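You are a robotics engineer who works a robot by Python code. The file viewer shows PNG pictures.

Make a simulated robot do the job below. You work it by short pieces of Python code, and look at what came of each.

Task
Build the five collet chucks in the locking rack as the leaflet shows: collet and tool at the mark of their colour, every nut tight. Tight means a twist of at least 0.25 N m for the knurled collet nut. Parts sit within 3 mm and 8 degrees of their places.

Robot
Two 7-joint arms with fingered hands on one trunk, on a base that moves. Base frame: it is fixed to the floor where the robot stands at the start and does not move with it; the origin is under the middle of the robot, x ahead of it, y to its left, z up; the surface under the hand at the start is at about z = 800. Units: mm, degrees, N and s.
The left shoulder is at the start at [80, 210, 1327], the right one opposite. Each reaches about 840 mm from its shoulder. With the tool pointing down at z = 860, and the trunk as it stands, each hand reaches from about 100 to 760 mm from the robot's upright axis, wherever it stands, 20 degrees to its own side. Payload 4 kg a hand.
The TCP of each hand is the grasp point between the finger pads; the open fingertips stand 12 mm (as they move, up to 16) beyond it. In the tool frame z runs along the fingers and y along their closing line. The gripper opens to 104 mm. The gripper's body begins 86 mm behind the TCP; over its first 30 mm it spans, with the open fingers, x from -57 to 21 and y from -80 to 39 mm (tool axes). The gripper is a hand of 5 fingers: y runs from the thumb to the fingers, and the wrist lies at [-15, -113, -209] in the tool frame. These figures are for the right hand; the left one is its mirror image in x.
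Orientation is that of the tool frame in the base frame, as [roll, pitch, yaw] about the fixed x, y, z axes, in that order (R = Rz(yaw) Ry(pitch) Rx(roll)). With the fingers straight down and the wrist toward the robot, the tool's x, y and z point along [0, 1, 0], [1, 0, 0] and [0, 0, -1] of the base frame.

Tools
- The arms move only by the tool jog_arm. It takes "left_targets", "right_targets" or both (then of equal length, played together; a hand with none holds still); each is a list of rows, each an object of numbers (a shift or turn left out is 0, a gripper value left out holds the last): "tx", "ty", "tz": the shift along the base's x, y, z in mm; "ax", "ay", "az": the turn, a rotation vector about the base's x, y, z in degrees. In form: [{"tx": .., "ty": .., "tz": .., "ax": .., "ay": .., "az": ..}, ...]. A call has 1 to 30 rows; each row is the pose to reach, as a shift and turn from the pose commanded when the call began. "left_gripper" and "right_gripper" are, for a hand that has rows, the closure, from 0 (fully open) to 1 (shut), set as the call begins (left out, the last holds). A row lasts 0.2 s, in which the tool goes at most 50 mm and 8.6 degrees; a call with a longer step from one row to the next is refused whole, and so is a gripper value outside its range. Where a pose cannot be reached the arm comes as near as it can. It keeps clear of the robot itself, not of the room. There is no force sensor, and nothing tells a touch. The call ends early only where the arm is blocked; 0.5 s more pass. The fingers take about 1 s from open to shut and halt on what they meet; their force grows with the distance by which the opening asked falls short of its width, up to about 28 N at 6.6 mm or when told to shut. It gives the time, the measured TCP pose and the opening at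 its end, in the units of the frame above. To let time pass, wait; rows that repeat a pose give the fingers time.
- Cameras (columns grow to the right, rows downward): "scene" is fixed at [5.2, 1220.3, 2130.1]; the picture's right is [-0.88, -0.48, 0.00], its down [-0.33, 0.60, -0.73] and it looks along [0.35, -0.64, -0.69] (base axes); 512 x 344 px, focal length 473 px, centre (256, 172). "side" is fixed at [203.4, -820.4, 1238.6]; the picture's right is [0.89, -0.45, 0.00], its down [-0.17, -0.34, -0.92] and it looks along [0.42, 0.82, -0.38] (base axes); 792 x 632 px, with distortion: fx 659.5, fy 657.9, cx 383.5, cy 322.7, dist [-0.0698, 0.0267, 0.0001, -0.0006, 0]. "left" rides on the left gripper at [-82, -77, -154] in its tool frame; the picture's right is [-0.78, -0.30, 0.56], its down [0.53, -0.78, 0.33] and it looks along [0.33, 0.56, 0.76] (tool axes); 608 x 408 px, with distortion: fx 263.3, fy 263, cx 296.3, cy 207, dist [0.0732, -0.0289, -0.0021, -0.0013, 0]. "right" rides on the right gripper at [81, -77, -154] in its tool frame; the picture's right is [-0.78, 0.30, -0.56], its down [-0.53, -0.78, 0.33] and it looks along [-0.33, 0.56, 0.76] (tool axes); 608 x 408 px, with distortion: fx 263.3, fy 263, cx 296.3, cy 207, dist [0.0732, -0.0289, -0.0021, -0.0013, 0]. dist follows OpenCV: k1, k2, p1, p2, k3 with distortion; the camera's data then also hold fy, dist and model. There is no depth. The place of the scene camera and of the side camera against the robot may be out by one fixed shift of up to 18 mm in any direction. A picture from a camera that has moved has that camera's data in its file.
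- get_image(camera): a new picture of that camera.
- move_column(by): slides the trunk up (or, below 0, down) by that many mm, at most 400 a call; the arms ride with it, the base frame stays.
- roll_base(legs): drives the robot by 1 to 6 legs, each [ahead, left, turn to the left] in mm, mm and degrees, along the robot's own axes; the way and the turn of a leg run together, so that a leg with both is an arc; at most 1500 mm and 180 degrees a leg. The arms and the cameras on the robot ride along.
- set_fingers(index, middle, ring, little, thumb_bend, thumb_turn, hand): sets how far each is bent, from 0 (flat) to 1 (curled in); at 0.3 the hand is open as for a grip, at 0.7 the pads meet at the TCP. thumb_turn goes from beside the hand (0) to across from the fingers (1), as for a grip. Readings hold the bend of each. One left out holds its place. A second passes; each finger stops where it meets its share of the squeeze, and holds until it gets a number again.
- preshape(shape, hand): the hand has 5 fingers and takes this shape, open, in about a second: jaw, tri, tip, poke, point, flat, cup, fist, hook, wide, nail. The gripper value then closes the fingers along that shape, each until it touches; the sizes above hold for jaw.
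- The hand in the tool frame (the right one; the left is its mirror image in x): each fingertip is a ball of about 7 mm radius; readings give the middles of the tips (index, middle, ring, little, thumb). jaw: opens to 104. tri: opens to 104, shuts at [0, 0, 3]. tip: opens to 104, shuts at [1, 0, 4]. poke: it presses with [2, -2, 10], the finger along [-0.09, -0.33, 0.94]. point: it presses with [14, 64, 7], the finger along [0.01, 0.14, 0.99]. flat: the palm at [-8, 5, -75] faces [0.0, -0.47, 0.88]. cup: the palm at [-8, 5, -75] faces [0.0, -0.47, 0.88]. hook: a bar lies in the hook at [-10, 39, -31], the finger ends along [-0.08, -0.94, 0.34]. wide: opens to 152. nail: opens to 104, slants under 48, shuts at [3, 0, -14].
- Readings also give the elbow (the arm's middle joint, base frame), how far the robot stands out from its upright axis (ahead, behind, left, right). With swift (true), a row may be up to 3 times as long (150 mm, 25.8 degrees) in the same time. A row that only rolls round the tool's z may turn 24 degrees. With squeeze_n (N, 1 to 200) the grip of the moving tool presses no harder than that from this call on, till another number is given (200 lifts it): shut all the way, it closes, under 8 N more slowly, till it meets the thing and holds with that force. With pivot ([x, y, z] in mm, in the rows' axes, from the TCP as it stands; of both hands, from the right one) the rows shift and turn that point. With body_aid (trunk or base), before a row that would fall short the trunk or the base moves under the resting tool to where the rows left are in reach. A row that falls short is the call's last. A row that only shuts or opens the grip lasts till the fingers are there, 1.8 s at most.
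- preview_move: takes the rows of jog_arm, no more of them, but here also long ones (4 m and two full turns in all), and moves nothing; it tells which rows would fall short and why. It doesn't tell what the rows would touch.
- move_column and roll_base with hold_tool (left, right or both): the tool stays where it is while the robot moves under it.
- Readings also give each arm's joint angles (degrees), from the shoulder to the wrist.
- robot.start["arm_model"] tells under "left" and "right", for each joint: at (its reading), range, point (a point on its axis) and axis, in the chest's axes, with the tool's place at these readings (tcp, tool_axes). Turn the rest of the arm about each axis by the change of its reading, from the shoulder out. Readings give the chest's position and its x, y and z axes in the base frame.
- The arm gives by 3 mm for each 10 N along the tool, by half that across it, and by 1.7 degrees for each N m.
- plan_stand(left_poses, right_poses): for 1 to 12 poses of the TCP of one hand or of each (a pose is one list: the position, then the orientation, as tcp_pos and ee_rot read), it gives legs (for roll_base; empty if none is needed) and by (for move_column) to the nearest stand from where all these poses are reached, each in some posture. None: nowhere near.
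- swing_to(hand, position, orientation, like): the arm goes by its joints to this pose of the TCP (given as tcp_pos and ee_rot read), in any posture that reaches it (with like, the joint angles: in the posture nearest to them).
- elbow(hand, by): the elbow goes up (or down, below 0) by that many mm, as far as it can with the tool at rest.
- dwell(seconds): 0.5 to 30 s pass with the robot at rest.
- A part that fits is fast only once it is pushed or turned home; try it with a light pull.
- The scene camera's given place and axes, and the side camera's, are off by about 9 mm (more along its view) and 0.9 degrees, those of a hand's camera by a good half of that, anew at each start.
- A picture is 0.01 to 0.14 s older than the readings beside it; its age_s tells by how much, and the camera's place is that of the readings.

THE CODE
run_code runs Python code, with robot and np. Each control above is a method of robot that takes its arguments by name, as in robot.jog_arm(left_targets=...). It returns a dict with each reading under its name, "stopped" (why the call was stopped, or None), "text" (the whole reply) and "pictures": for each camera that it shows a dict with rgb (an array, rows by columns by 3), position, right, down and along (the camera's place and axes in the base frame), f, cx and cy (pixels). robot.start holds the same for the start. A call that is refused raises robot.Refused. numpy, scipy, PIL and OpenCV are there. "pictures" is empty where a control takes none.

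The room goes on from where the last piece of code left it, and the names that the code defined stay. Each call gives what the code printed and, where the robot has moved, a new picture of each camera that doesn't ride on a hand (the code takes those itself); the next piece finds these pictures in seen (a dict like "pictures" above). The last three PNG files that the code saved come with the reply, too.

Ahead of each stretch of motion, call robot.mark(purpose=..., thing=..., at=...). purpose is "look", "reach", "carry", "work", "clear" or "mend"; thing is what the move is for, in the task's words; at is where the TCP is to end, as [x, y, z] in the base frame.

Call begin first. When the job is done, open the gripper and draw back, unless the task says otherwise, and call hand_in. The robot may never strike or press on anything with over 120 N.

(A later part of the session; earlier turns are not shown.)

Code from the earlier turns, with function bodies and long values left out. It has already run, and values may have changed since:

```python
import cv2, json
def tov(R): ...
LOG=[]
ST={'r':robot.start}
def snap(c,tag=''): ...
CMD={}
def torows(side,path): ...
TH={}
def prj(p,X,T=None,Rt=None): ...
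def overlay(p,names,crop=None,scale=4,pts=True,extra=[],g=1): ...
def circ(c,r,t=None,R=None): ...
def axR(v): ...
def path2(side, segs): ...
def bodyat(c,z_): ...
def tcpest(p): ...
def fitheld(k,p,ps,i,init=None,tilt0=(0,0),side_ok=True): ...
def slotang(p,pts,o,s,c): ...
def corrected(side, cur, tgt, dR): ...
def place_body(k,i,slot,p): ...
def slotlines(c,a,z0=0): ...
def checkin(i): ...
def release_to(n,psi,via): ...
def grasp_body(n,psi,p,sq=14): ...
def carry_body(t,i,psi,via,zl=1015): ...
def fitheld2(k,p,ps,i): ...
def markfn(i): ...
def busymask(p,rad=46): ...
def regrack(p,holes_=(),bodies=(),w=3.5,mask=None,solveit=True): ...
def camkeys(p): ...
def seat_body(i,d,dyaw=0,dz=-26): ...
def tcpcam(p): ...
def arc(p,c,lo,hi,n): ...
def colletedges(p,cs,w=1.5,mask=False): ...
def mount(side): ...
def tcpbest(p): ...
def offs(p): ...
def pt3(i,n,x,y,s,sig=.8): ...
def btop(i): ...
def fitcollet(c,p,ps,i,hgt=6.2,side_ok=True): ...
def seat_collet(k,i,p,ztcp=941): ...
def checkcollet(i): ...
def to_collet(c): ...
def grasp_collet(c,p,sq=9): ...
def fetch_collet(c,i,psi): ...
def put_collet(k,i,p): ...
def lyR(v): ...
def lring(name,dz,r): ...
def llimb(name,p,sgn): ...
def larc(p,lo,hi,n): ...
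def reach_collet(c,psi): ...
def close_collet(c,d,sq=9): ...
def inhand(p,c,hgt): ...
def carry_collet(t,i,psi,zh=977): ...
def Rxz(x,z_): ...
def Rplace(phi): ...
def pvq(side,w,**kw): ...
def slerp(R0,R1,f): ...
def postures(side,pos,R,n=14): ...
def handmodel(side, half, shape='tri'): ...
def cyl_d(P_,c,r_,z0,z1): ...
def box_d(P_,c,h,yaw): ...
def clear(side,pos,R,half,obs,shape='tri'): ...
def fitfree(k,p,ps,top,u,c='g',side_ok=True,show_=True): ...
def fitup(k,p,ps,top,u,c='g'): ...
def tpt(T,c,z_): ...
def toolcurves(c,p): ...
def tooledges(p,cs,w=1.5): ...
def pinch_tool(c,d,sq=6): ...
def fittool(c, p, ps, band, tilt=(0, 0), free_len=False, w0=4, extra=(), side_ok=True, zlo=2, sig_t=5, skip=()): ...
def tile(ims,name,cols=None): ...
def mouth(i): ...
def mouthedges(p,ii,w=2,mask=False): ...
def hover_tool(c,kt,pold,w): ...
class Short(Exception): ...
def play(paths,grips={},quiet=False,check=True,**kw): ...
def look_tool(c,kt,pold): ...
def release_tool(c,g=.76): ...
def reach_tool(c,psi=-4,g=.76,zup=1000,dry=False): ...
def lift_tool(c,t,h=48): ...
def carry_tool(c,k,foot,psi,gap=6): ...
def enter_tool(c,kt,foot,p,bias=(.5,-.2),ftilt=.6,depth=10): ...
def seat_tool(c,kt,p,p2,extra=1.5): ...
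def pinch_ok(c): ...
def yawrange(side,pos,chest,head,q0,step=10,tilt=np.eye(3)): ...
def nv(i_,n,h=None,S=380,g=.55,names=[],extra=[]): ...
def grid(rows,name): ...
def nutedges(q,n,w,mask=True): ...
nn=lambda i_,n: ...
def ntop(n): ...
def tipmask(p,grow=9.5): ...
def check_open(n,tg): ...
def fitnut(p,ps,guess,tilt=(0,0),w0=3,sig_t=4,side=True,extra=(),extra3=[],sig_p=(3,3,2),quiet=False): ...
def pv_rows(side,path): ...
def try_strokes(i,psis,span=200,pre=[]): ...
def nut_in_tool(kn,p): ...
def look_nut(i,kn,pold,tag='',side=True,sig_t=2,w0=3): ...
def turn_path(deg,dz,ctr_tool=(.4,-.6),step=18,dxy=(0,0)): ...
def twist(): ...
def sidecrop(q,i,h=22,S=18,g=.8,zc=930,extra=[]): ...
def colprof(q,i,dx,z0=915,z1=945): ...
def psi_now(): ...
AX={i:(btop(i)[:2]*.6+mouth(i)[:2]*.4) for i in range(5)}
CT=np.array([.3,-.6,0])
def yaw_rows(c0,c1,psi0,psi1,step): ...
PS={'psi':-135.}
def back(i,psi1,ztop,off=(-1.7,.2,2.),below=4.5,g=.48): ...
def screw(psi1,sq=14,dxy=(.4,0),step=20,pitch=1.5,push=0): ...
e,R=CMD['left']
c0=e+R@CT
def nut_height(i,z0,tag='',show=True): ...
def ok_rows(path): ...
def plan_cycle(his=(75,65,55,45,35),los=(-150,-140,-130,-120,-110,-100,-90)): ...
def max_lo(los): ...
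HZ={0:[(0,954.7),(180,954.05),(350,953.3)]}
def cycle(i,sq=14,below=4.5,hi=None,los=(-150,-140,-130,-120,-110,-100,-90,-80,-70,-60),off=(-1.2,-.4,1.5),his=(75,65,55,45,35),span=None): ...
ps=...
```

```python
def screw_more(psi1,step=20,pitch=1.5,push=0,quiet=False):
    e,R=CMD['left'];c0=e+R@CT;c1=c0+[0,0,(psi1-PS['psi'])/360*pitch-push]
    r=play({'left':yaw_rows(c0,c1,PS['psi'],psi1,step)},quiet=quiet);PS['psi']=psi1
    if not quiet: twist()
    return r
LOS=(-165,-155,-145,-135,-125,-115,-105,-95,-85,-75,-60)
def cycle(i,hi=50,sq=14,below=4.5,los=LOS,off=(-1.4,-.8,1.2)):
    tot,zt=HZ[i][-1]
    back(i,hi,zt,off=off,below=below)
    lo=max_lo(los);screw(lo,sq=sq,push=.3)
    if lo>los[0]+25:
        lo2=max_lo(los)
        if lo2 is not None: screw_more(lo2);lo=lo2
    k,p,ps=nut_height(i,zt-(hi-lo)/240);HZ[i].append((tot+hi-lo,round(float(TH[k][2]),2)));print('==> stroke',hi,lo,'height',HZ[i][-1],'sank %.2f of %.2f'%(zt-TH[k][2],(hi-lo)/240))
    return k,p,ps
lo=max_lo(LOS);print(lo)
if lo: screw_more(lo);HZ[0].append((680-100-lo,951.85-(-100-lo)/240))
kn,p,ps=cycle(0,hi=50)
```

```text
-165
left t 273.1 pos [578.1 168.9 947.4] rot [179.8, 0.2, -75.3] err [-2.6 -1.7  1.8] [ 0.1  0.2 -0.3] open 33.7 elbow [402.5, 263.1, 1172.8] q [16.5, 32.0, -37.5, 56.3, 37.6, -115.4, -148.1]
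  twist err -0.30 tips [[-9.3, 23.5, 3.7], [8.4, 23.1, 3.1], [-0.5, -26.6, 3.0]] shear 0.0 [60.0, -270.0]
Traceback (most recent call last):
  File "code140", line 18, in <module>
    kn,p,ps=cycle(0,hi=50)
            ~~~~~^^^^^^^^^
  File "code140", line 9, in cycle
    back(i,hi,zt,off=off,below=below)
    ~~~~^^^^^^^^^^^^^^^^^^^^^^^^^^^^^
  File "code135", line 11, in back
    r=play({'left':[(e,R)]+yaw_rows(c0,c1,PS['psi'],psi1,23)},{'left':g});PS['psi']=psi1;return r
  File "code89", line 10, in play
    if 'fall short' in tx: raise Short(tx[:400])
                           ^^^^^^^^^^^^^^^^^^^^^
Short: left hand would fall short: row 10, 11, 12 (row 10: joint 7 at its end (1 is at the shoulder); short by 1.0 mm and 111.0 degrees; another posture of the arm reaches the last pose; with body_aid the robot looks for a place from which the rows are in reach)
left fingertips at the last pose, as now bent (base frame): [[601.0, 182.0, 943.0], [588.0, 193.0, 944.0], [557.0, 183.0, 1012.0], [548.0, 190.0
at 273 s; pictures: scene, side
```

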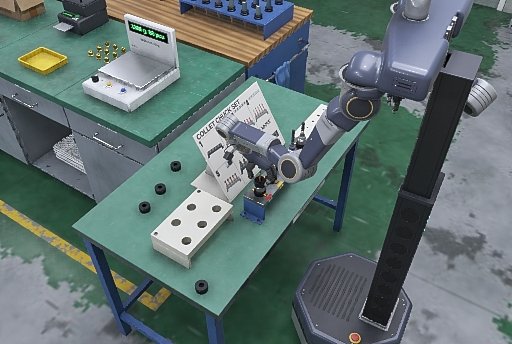

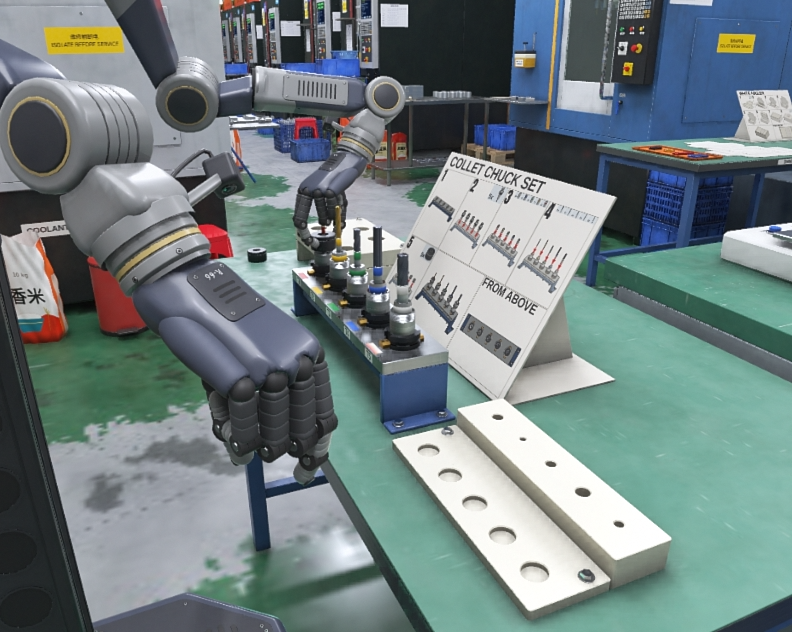

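```python
def torows(side,path):
    p0,R0=CMD[side]; rows=[];prev=np.zeros(3)
    for p,R in path:
        d=p-p0; a=tov(R@R0.T); n_=np.linalg.norm(a)
        if n_>1e-6:
            b=a*(1-360/n_)
            if np.linalg.norm(b-prev)<np.linalg.norm(a-prev): a=b
        prev=a
        rows.append(dict(tx=float(d[0]),ty=float(d[1]),tz=float(d[2]),ax=float(a[0]),ay=float(a[1]),az=float(a[2])))
    return rows
print(plan_cycle(his=(85,75,65,55),los=(-180,-170,-160,-150,-140)))
LOS=(-160,-150,-140,-130,-120,-110,-100,-90,-75,-60)
kn,p,ps=cycle(0,hi=65,los=LOS)
```

```text
(85, -180)
left t 277.1 pos [580.8 170.3 947.6] rot [179.8, 0.1, 155.3] err [-0.8 -1.   1.7] [ 0.1 -0.2  0.3] open 53.8 elbow [222.4, 42.3, 1193.9] q [81.1, -33.9, -73.9, 88.8, -68.7, -64.9, 72.5]
left t 281.0 pos [579.8 167.8 947.4] rot [179.8, -0.3, -70.2] err [-1.1 -3.1  2.8] [-0.4  0.1 -0.2] open 33.4 elbow [401.4, 266.3, 1173.0] q [17.7, 31.6, -36.8, 56.6, 39.4, -114.3, -144.5]
  twist err -0.20 tips [[-9.0, 22.0, 3.7], [8.8, 22.5, 4.2], [-0.1, -25.9, 3.0]] shear 0.0 [60.0, -260.0]
nut top [581.  169.  951.7   0.2  -0.1] sd [0.2 0.2 0.2 0.5 0.5] | in tool [-0.6 -1.6 -5.3] axis [0.5 0.4] tcp [579.7 167.9 946.4] offs [-1.1 -3.1  2.1]
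==> stroke 65 -160 height (970, 951.69) sank -0.11 of 0.94
at 281 s; pictures: scene, side, a.png
```

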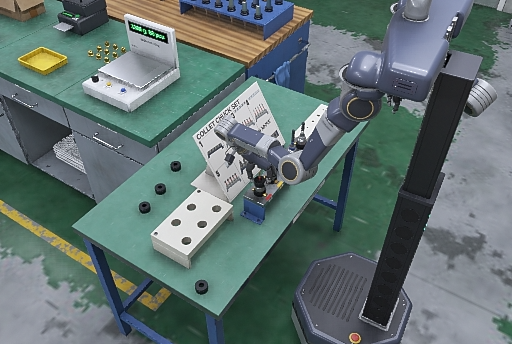

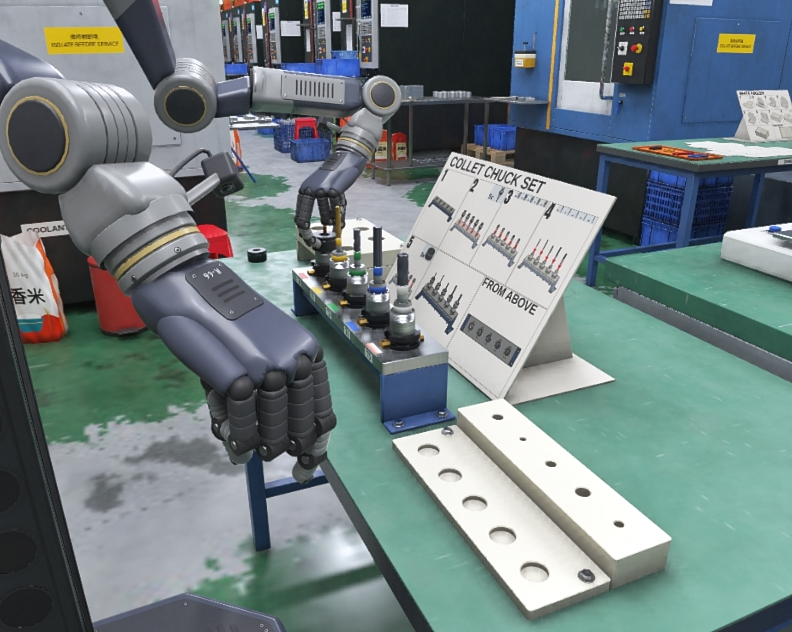

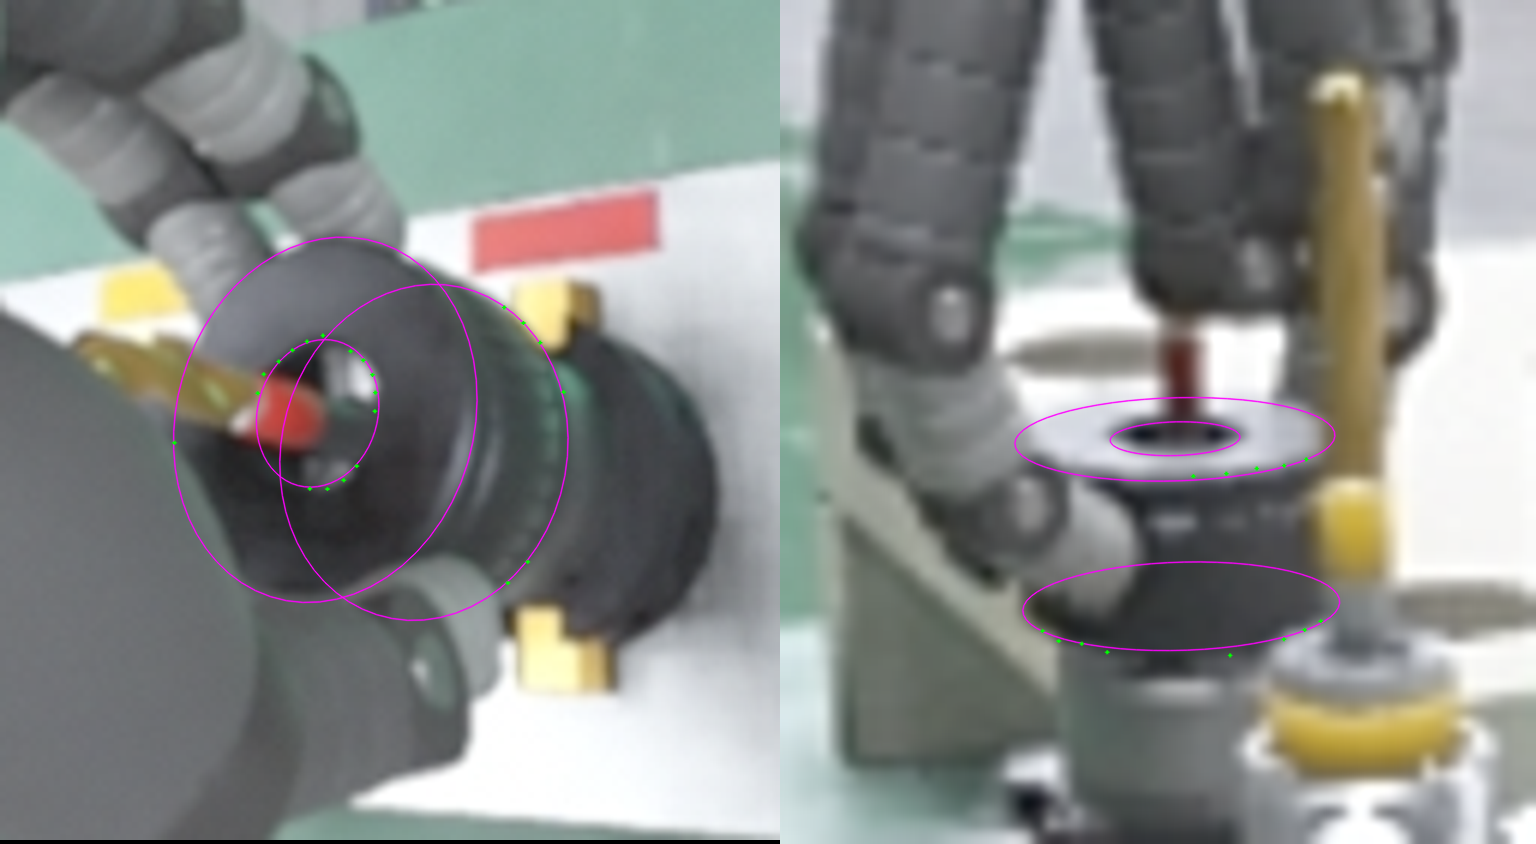

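```python
def edge_z(q,i,dx,zc,w=3):
    zz,I=colprof(q,i,dx,zc-w-1,zc+w+1.1);g=-(I[2:]-I[:-2]);j=1+g[1:-1].argmax()
    o=.5*(g[j-1]-g[j+1])/(g[j-1]-2*g[j]+g[j+1]-1e-9);return zz[j+1]+.5*np.clip(o,-1,1),g[j]
ids=[q['id'] for q in LOG if q['cam']=='side' and q['id']>=169]
for j in ids:
    print(j,LOG[j-1]['tag'],[('%.1f/%d'%edge_z(LOG[j],0,dx,930)) for dx in(-19,-17.5,-16,-14,-12,12,14,16)])
tile([sidecrop(LOG[j],0,h=17,S=14,extra=[circ([*AX[0],928],20.6)]) for j in ids[-4:]],'a.png')
```

```text
169 n1 on red ['932.2/25', '932.5/36', '932.7/32', '932.5/21', '932.7/17', '927.0/25', '932.3/16', '932.5/49']
171 n1 turn1 ['932.1/24', '931.9/31', '931.9/35', '932.3/23', '932.1/14', '926.9/27', '930.9/18', '932.2/39']
173 regrip open ['931.8/26', '931.8/34', '931.9/35', '932.3/21', '931.7/14', '931.6/27', '931.1/17', '932.2/47']
175 turn2 ['930.9/24', '931.3/35', '931.3/32', '930.9/23', '931.1/18', '930.7/35', '930.6/23', '929.7/43']
177  ['930.5/27', '930.8/31', '930.3/34', '930.6/23', '929.6/15', '930.4/31', '930.2/29', '930.3/57']
179  ['929.2/30', '929.7/43', '930.0/29', '929.2/18', '929.5/10', '927.5/25', '929.8/19', '930.1/69']
181  ['930.0/17', '929.9/36', '930.0/44', '929.4/29', '929.5/25', '927.0/19', '928.2/52', '928.8/56']
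at 281 s; pictures: a.png
```

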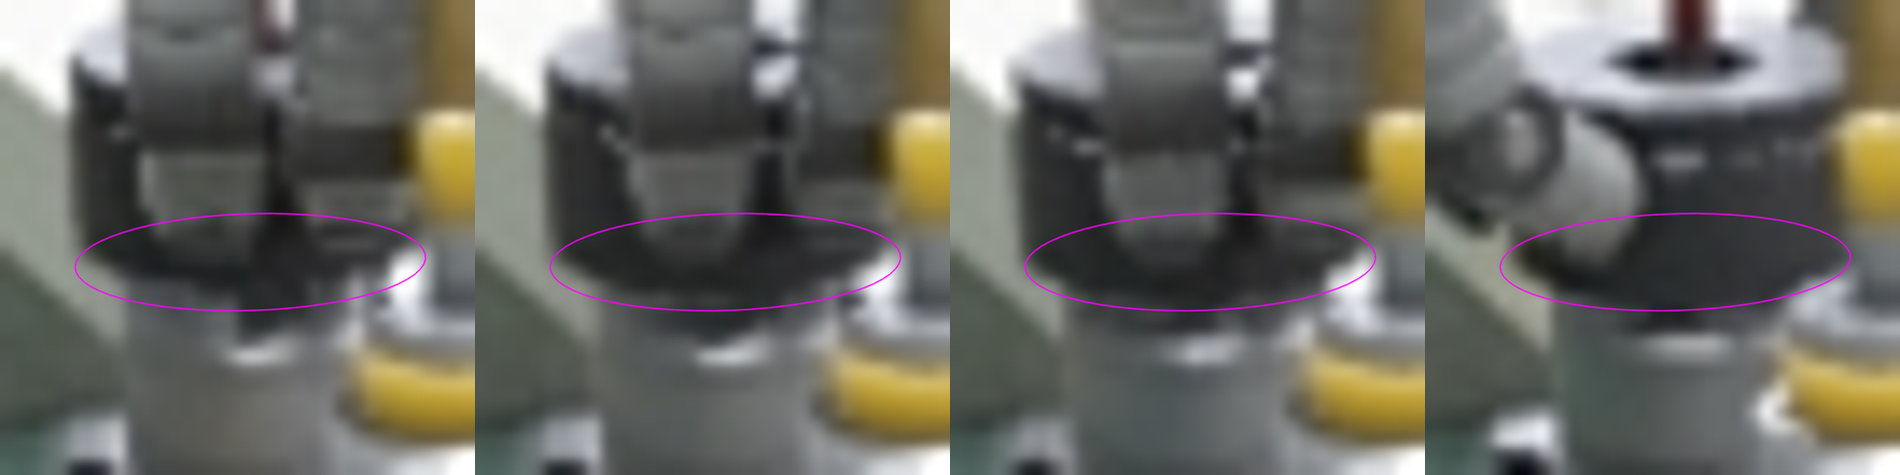

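```python
def shift_between(a,b,box):
    A=a['rgb'][box[1]:box[3],box[0]:box[2]].astype(np.float32).mean(2);B=b['rgb'][box[1]:box[3],box[0]:box[2]].astype(np.float32).mean(2)
    M=np.eye(2,3,dtype=np.float32)
    try: cv2.findTransformECC(A,B,M,cv2.MOTION_TRANSLATION,(3,60,1e-4),None,1)
    except Exception as ex: return None
    return M[:,2].round(2).tolist()
boxes=dict(ychuck=(330,250,349,275),ytool=(333,222,345,250),gchuck=(347,262,368,300),bchuck=(364,278,392,325),btool=(370,228,386,275),wchuck=(388,295,420,345),wtool=(395,250,412,290),rack=(375,350,450,420),leaf=(450,160,600,250),block=(470,400,660,560))
for j in(165,171,175,177,179,181):
    print(j,{n:shift_between(LOG[163],LOG[j],b) for n,b in boxes.items()})
tile([overlay(LOG[j],[],(300,195,425,355),5,g=.9) for j in(165,179,181)],'a.png')
```

```text
165 {'ychuck': [0.019999999552965164, 0.0], 'ytool': [0.009999999776482582, -0.029999999329447746], 'gchuck': [0.009999999776482582, -0.009999999776482582], 'bchuck': [0.029999999329447746, -0.0], 'btool': [0.0, 0.009999999776482582], 'wchuck': [0.019999999552965164, -0.0], 'wtool': [0.009999999776482582, 0.0], 'rack': [0.009999999776482582, 0.0], 'leaf': [0.0, -0.0], 'block': [-0.0, -0.009999999776482582]}
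171 {'ychuck': [-0.019999999552965164, 0.009999999776482582], 'ytool': [-0.07999999821186066, 0.2800000011920929], 'gchuck': [-0.03999999910593033, 0.05999999865889549], 'bchuck': [-0.07999999821186066, 0.029999999329447746], 'btool': [-0.019999999552965164, -0.029999999329447746], 'wchuck': [-0.009999999776482582, -0.0], 'wtool': [-0.019999999552965164, -0.009999999776482582], 'rack': [0.009999999776482582, 0.009999999776482582], 'leaf': [0.0, -0.0], 'block': [-0.009999999776482582, -0.009999999776482582]}
175 {'ychuck': [0.0, 0.019999999552965164], 'ytool': [-0.3499999940395355, 0.33000001311302185], 'gchuck': [-0.07999999821186066, 0.03999999910593033], 'bchuck': [-0.009999999776482582, 0.019999999552965164], 'btool': [-0.0, 0.009999999776482582], 'wchuck': [-0.009999999776482582, 0.019999999552965164], 'wtool': [-0.009999999776482582, -0.0], 'rack': [-0.0, 0.009999999776482582], 'leaf': [0.0, 0.0], 'block': [-0.0, 0.0]}
177 {'ychuck': [0.09000000357627869, 0.029999999329447746], 'ytool': [-0.3400000035762787, 0.3499999940395355], 'gchuck': [-0.10000000149011612, 0.019999999552965164], 'bchuck': [-0.009999999776482582, 0.009999999776482582], 'btool': [-0.009999999776482582, -0.009999999776482582], 'wchuck': [-0.009999999776482582, 0.009999999776482582], 'wtool': [-0.0, -0.009999999776482582], 'rack': [-0.009999999776482582, 0.029999999329447746], 'leaf': [0.0, -0.0], 'block': [-0.019999999552965164, -0.0]}
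179 {'ychuck': [0.07000000029802322, 0.07000000029802322], 'ytool': [-0.3499999940395355, 0.3400000035762787], 'gchuck': [-0.11999999731779099, 0.019999999552965164], 'bchuck': [-0.009999999776482582, 0.009999999776482582], 'btool': [-0.009999999776482582, -0.019999999552965164], 'wchuck': [-0.0, 0.019999999552965164], 'wtool': [-0.009999999776482582, -0.009999999776482582], 'rack': [-0.019999999552965164, 0.029999999329447746], 'leaf': [0.0, 0.0], 'block': [-0.009999999776482582, -0.009999999776482582]}
181 {'ychuck': [0.11999999731779099, 0.05000000074505806], 'ytool': [-0.7699999809265137, 0.8100000023841858], 'gchuck': [-0.019999999552965164, 0.019999999552965164], 'bchuck': [-0.07999999821186066, 0.029999999329447746], 'btool': [-0.0, -0.009999999776482582], 'wchuck': [-0.10000000149011612, -0.07999999821186066], 'wtool': [0.009999999776482582, -0.15000000596046448], 'rack': [-0.009999999776482582, 0.10000000149011612], 'leaf': [0.0, -0.0], 'block': [-0.009999999776482582, -0.009999999776482582]}
at 281 s; pictures: a.png
```

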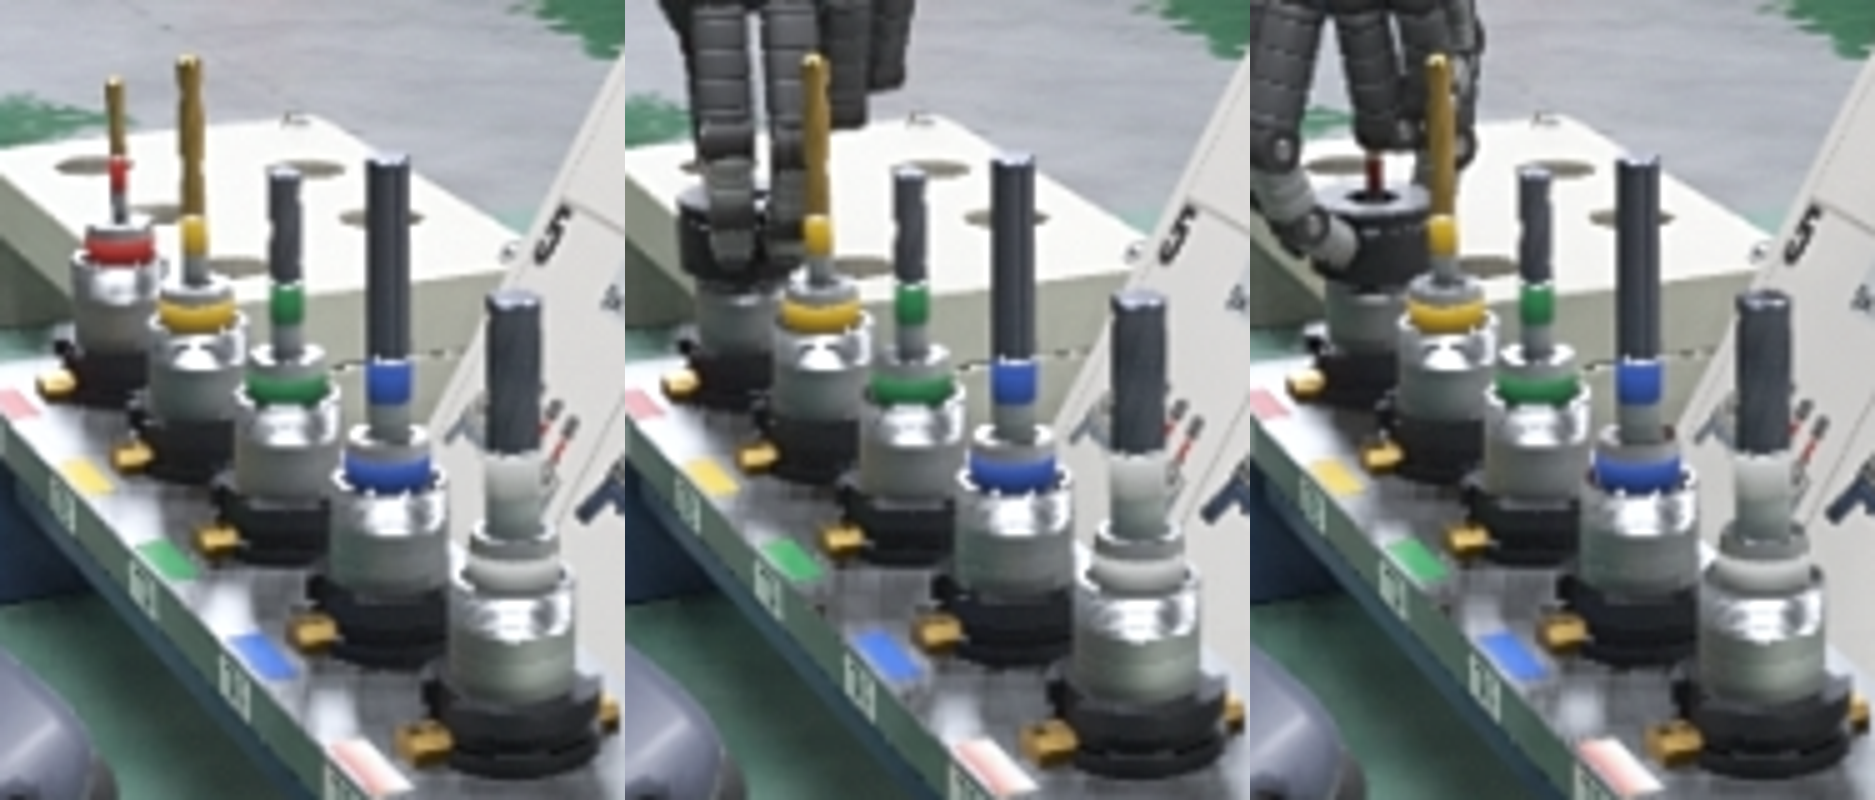

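```python
CT[:]=[-.2,-1.1,0]
HZ[0][-1]=(970,950.9)
def edges_lr(i,ps,zc): return [('%.1f/%d'%edge_z(ps,i,dx,zc)) for dx in(-19,-17.5,-16,-14,-12,12,14,16)]
kn,p,ps=cycle(0,hi=70,los=LOS,off=(-1.0,-1.2,1.5));print(edges_lr(0,ps,928.5))
```

```text
left t 284.9 pos [577.8 171.9 947.3] rot [179.7, 0.2, 159.9] err [-3.1 -0.5  2.4] [ 0.2 -0.3 -0.1] open 53.9 elbow [231.6, 21.1, 1200.4] q [85.1, -37.8, -73.4, 87.3, -73.8, -64.1, 75.8]
left t 289.1 pos [577.8 168.7 947.3] rot [179.4, -0.2, -70.4] err [-2.4 -2.   3.7] [-0.4  0.5 -0.4] open 32.0 elbow [401.0, 267.4, 1170.8] q [18.6, 31.7, -38.3, 56.5, 40.3, -114.1, -144.5]
  twist err -0.40 tips [[-9.6, 21.9, 4.4], [8.4, 20.9, 4.6], [0.7, -26.7, 3.8]] shear -1.3 [60.0, -260.0]
nut top [578.7 170.4 950.3  -0.5  -0.3] sd [0.1 0.2 0.2 0.5 0.5] | in tool [-2.1 -2.1 -4.6] axis [-0.4  0.6] tcp [577.4 167.7 945.8] offs [-2.6 -2.7  2.6]
==> stroke 70 -160 height (1200, 950.33) sank 0.57 of 0.96
['927.1/37', '927.5/37', '927.5/21', '927.4/14', '927.5/11', '927.0/38', '928.2/48', '928.8/55']
at 289 s; pictures: scene, side, a.png
```

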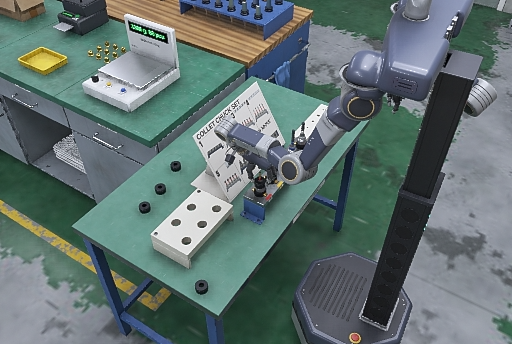

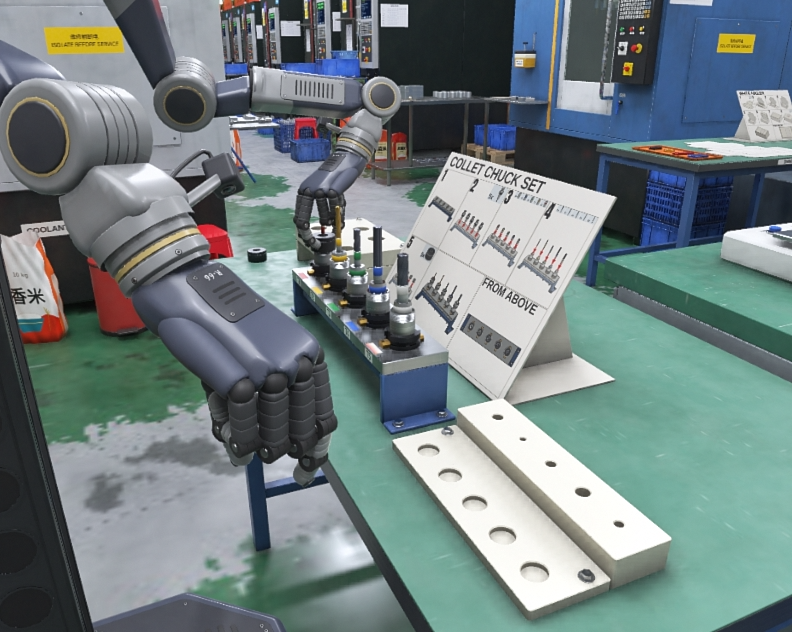

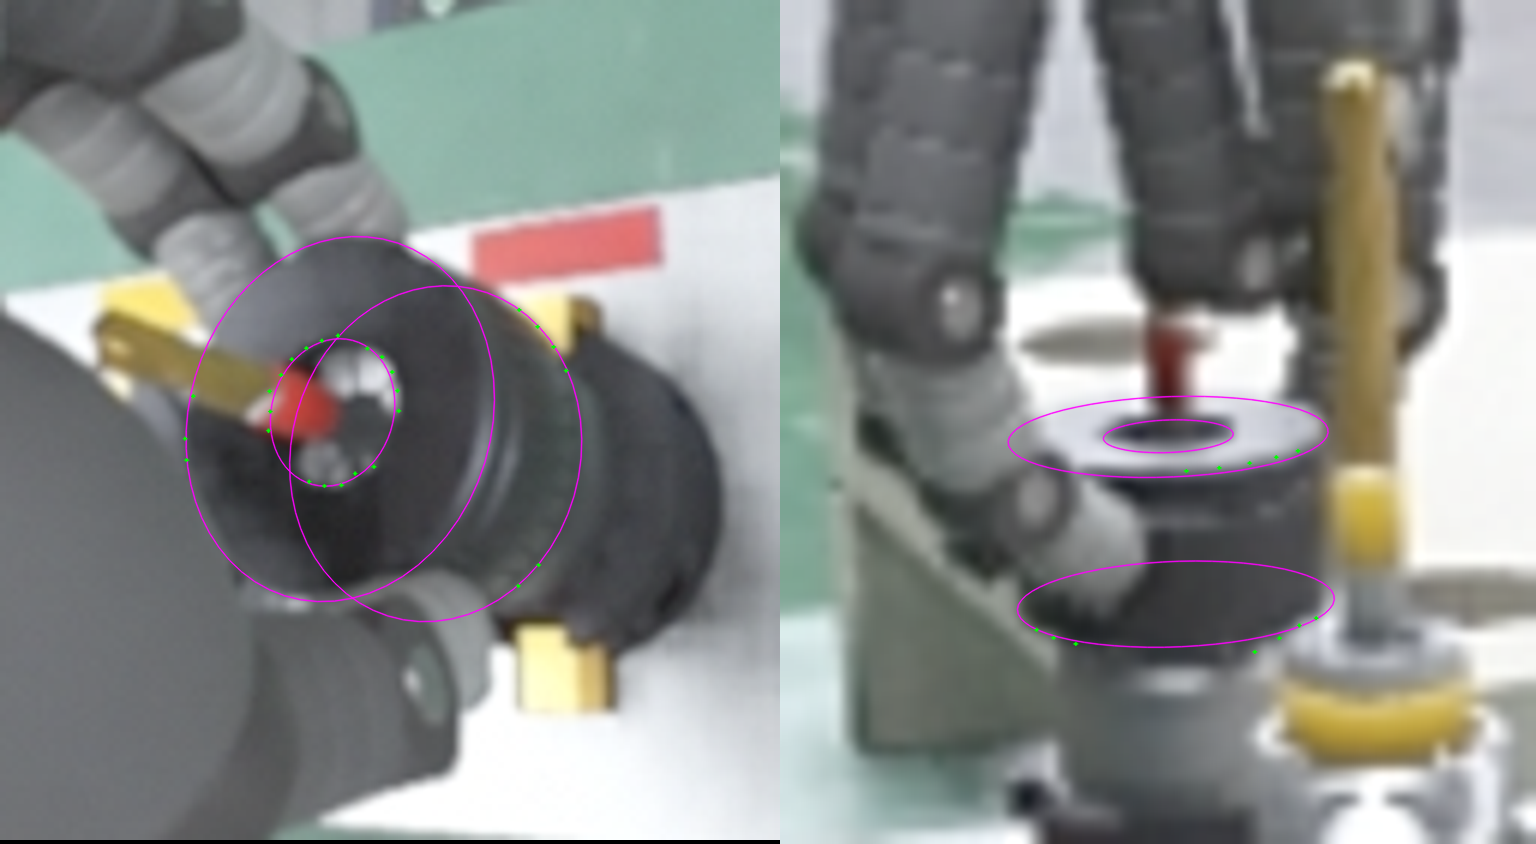

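```python
CT[:]=[-.3,-.9,0]
HZ[0][-1]=(1200,950.1)
kn,p,ps=cycle(0,hi=62,sq=18,los=LOS,off=(-1.9,-1.4,2.0));print(edges_lr(0,ps,927.5))
```

```text
left t 293.0 pos [579.8 172.1 946.1] rot [179.9, -0.2, 152.2] err [-2.  -0.3  2.5] [0.2 0.1 0.2] open 54.1 elbow [216.1, 54.2, 1185.7] q [78.3, -31.8, -73.1, 89.7, -65.8, -64.8, 70.2]
left t 296.6 pos [579.2 168.1 944.8] rot [179.8, -0.4, -70.0] err [-2.1 -2.8  2.4] [-0.4  0.1 -0. ] open 30.7 elbow [399.1, 264.3, 1171.0] q [17.7, 31.4, -36.6, 56.3, 39.2, -113.8, -144.7]
  twist err -0.00 tips [[-10.0, 21.7, 4.5], [9.4, 22.0, 3.8], [-1.1, -25.7, 2.6]] shear 0.8 [60.0, -260.0]
nut top [580.5 169.3 949.6   0.1  -0.3] sd [0.1 0.2 0.2 0.5 0.5] | in tool [-1.4 -2.  -5.7] axis [0.3 0.6] tcp [579.1 167.3 943.9] offs [-2.2 -3.3  1.8]
==> stroke 62 -160 height (1422, 949.62) sank 0.48 of 0.93
['927.3/22', '927.8/37', '927.2/46', '927.5/35', '927.6/19', '925.5/32', '928.2/48', '928.8/56']
at 297 s; pictures: scene, side, a.png
```

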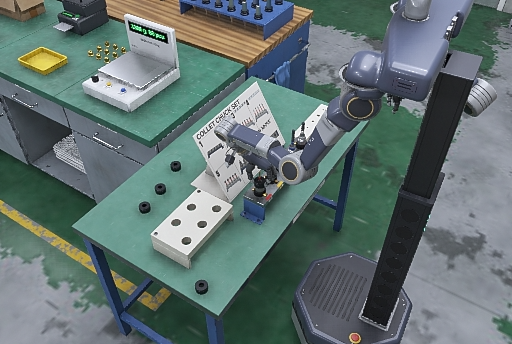

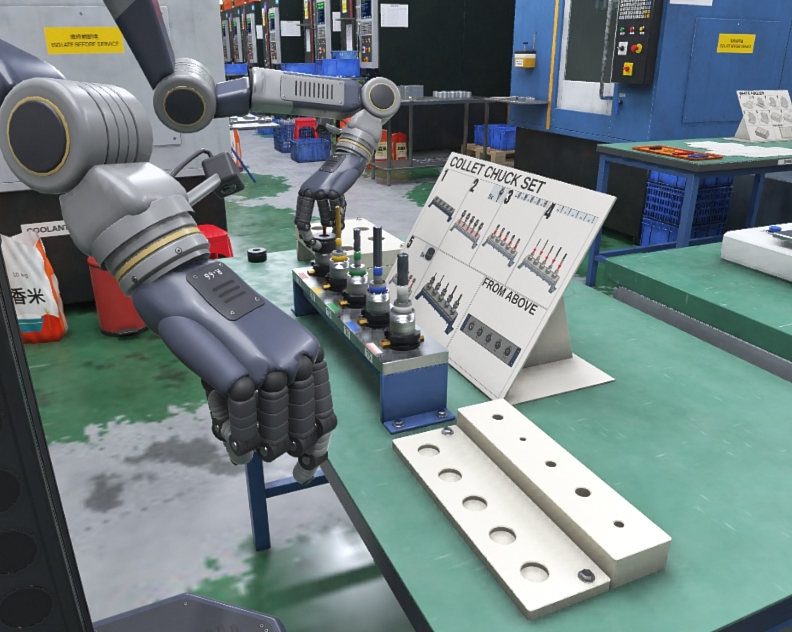

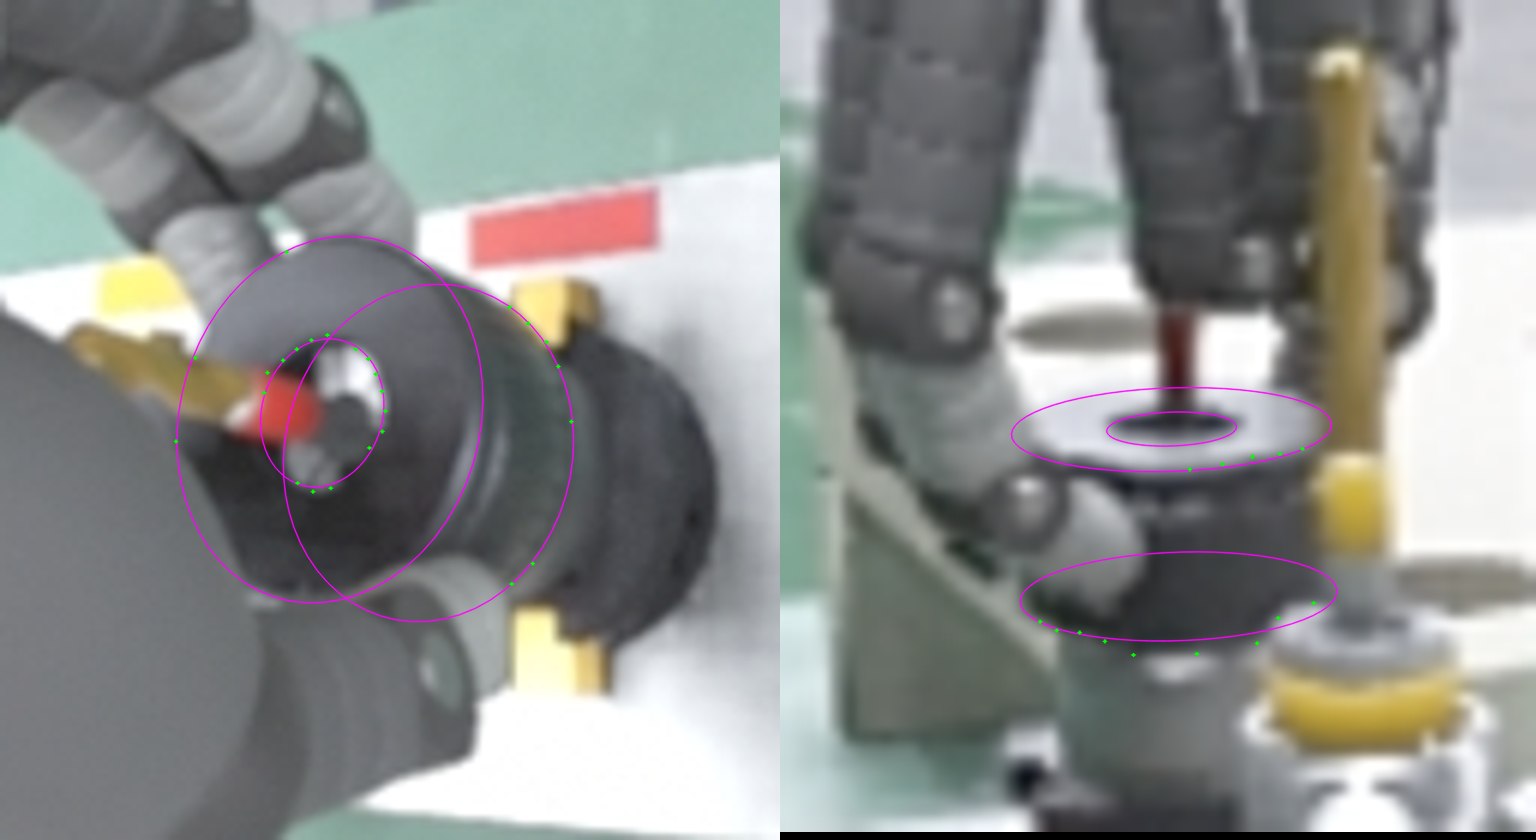

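```python
HZ[0][-1]=(1422,949.1)
kn,p,ps=cycle(0,hi=62,sq=18,los=LOS,off=(-1.6,-1.5,2.0));print(edges_lr(0,ps,926.5))
```

```text
left t 300.5 pos [579.3 170.6 942.7] rot [-180.0, 0.2, 152.1] err [-2.2 -1.9  0.1] [-0.1 -0.2  0.1] open 54.1 elbow [218.0, 35.7, 1199.5] q [80.0, -35.7, -70.2, 89.9, -68.9, -60.5, 68.6]
left t 304.6 pos [575.7 175.8 944.6] rot [179.2, 0.2, -69.4] err [-5.3  4.8  3.2] [-0.1  0.8  0.6] open 30.0 elbow [396.3, 269.0, 1172.5] q [18.7, 31.6, -37.8, 56.0, 39.9, -114.0, -144.3]
  twist err 0.60 tips [[-9.2, 17.9, 3.2], [9.3, 22.8, 4.9], [-4.5, -24.2, 2.4]] shear 4.6 [60.0, -260.0]
nut top [579.7 169.6 949.   -0.1  -0. ] sd [0.3 0.2 0.3 0.6 0.5] | in tool [ 4.3 -1.1 -5.7] axis [-0.2  0.8] tcp [577.1 173.2 943.4] offs [-4.3  3.1  2.4]
==> stroke 62 -160 height (1644, 949.02) sank 0.08 of 0.93
['929.1/22', '928.1/34', '928.3/41', '927.5/34', '927.6/16', '924.9/30', '928.2/47', '928.9/58']
at 305 s; pictures: scene, side, a.png
```

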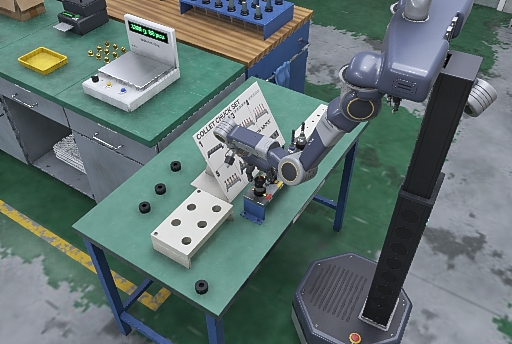

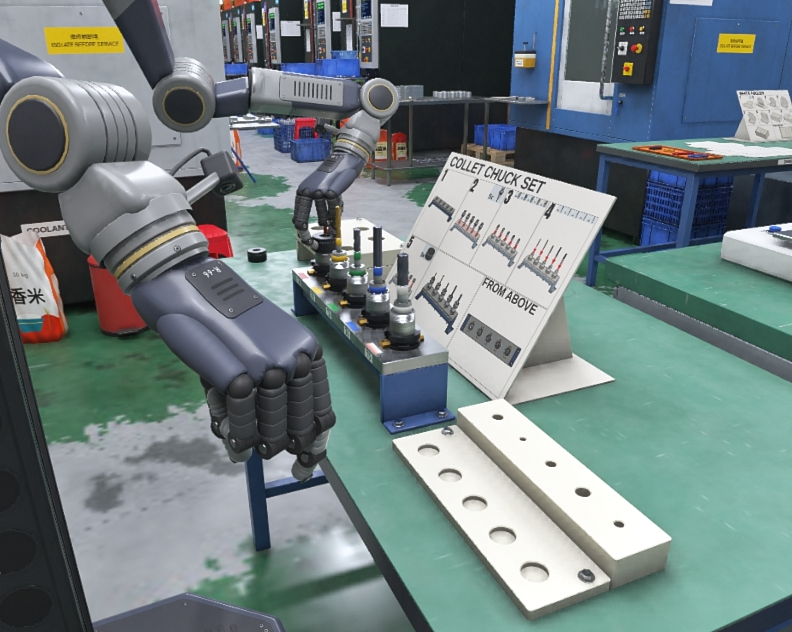

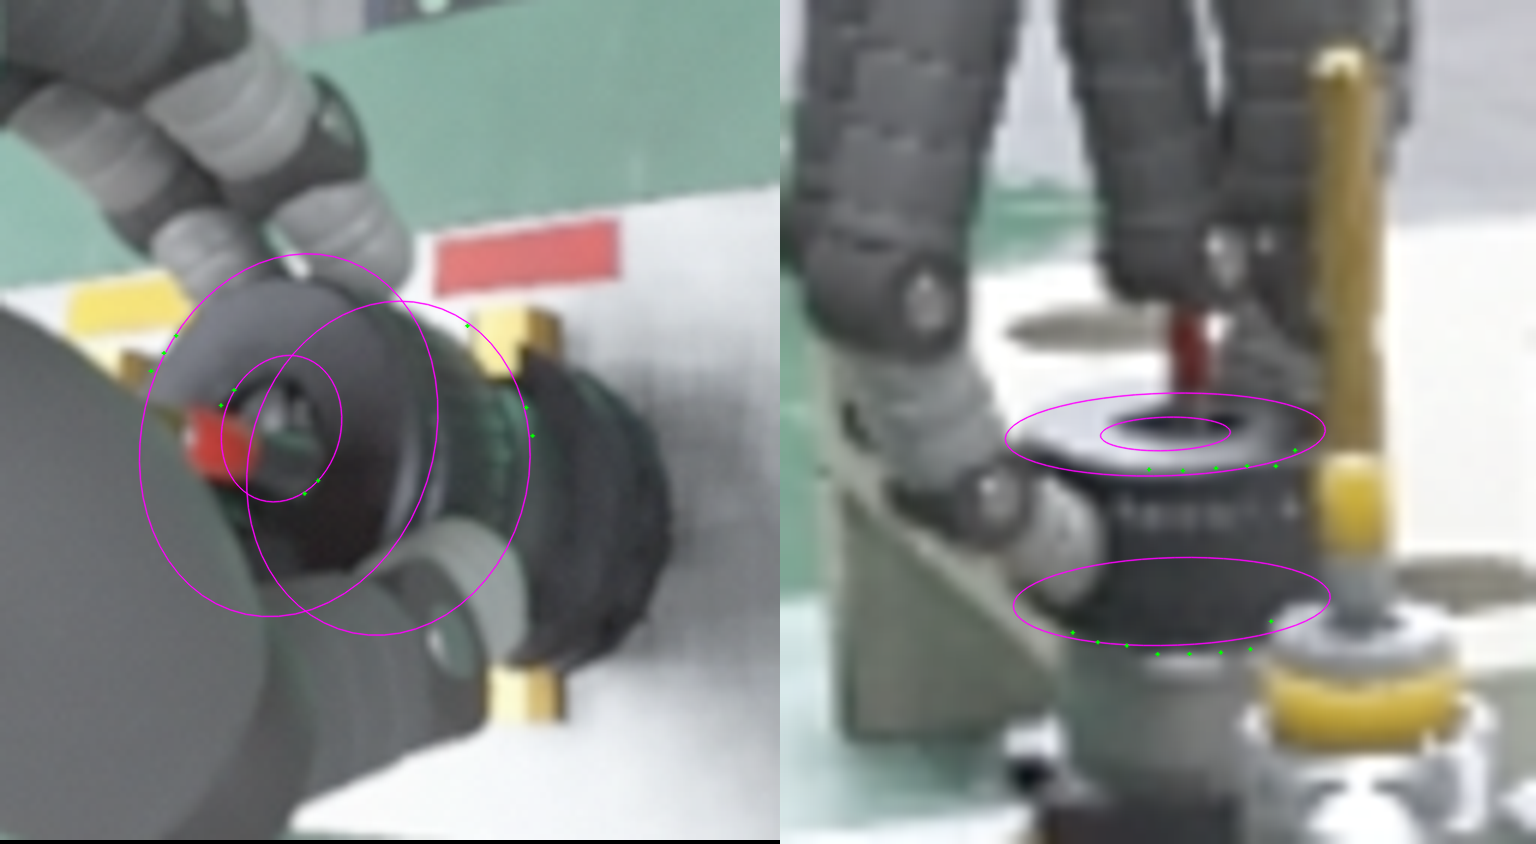

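```python
r=back(0,-5,948.8,off=(-1.5,-.3,1.8),below=5.5,g=.46)
p=snap('left','open at stop');ps=snap('side');regrack(p,w=3.5,mask=busymask(p,50))
kn=fitnut(p,ps,[*AX[0],948.7],sig_t=1,sig_p=(1,1,1.5));twist()
tc,Rc=tcpcam(p);W=lambda a:np.array(a,float)@Rc.T+tc
ex=[W([[0,0,0],[0,0,-90]]),W([[0,-30,-93.7],[0,30,-61.7]])]+[W([[0,-20,zz],[0,20,zz]]) for zz in(-60,-70,-80,-90)]+[W([[0,yy,-60],[0,yy,-90]]) for yy in(-20,-10,10,20)]
a=prj(ps,W([[0,0,-45]]))[0]
tile([overlay(ps,[],(a[0]-50,a[1]-50,a[0]+50,a[1]+56),8,g=.6,extra=ex),overlay(ps,[],(a[0]-50,a[1]-50,a[0]+50,a[1]+56),8,g=.6)],'b.png')
```

```text
left t 307.6 pos [580.2 170.5 942.5] rot [179.8, 0.3, 85.3] err [-1.9 -0.1  1. ] [-0.3 -0.2  0.3] open 56.0 elbow [171.2, 148.4, 1157.4] q [36.0, -18.8, -28.4, 101.5, 1.9, -48.8, -17.3]
reg 188 [14, 20, 13, 0, 18, 0, 0] [-0.18, 0.27, 0.01, 0.0, 0.0, -0.0] [0.23, 0.24, 0.33, 0.06, 0.06, 0.04]
nut top [579.5 169.4 948.6  -0.8   0.3] sd [0.2 0.2 0.3 0.6 0.6] | in tool [-1.6 -1.  -5.8] axis [0.6 0.6] tcp [580.7 170.8 942.8] offs [-1.6  0.1  1.2]
  twist err 0.30 tips [[-8.5, 35.9, 3.7], [9.0, 34.7, 3.3], [0.1, -36.8, 3.2]] shear 0.1 [220.0, -110.0]
at 308 s; pictures: scene, side, a.png, b.png
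```

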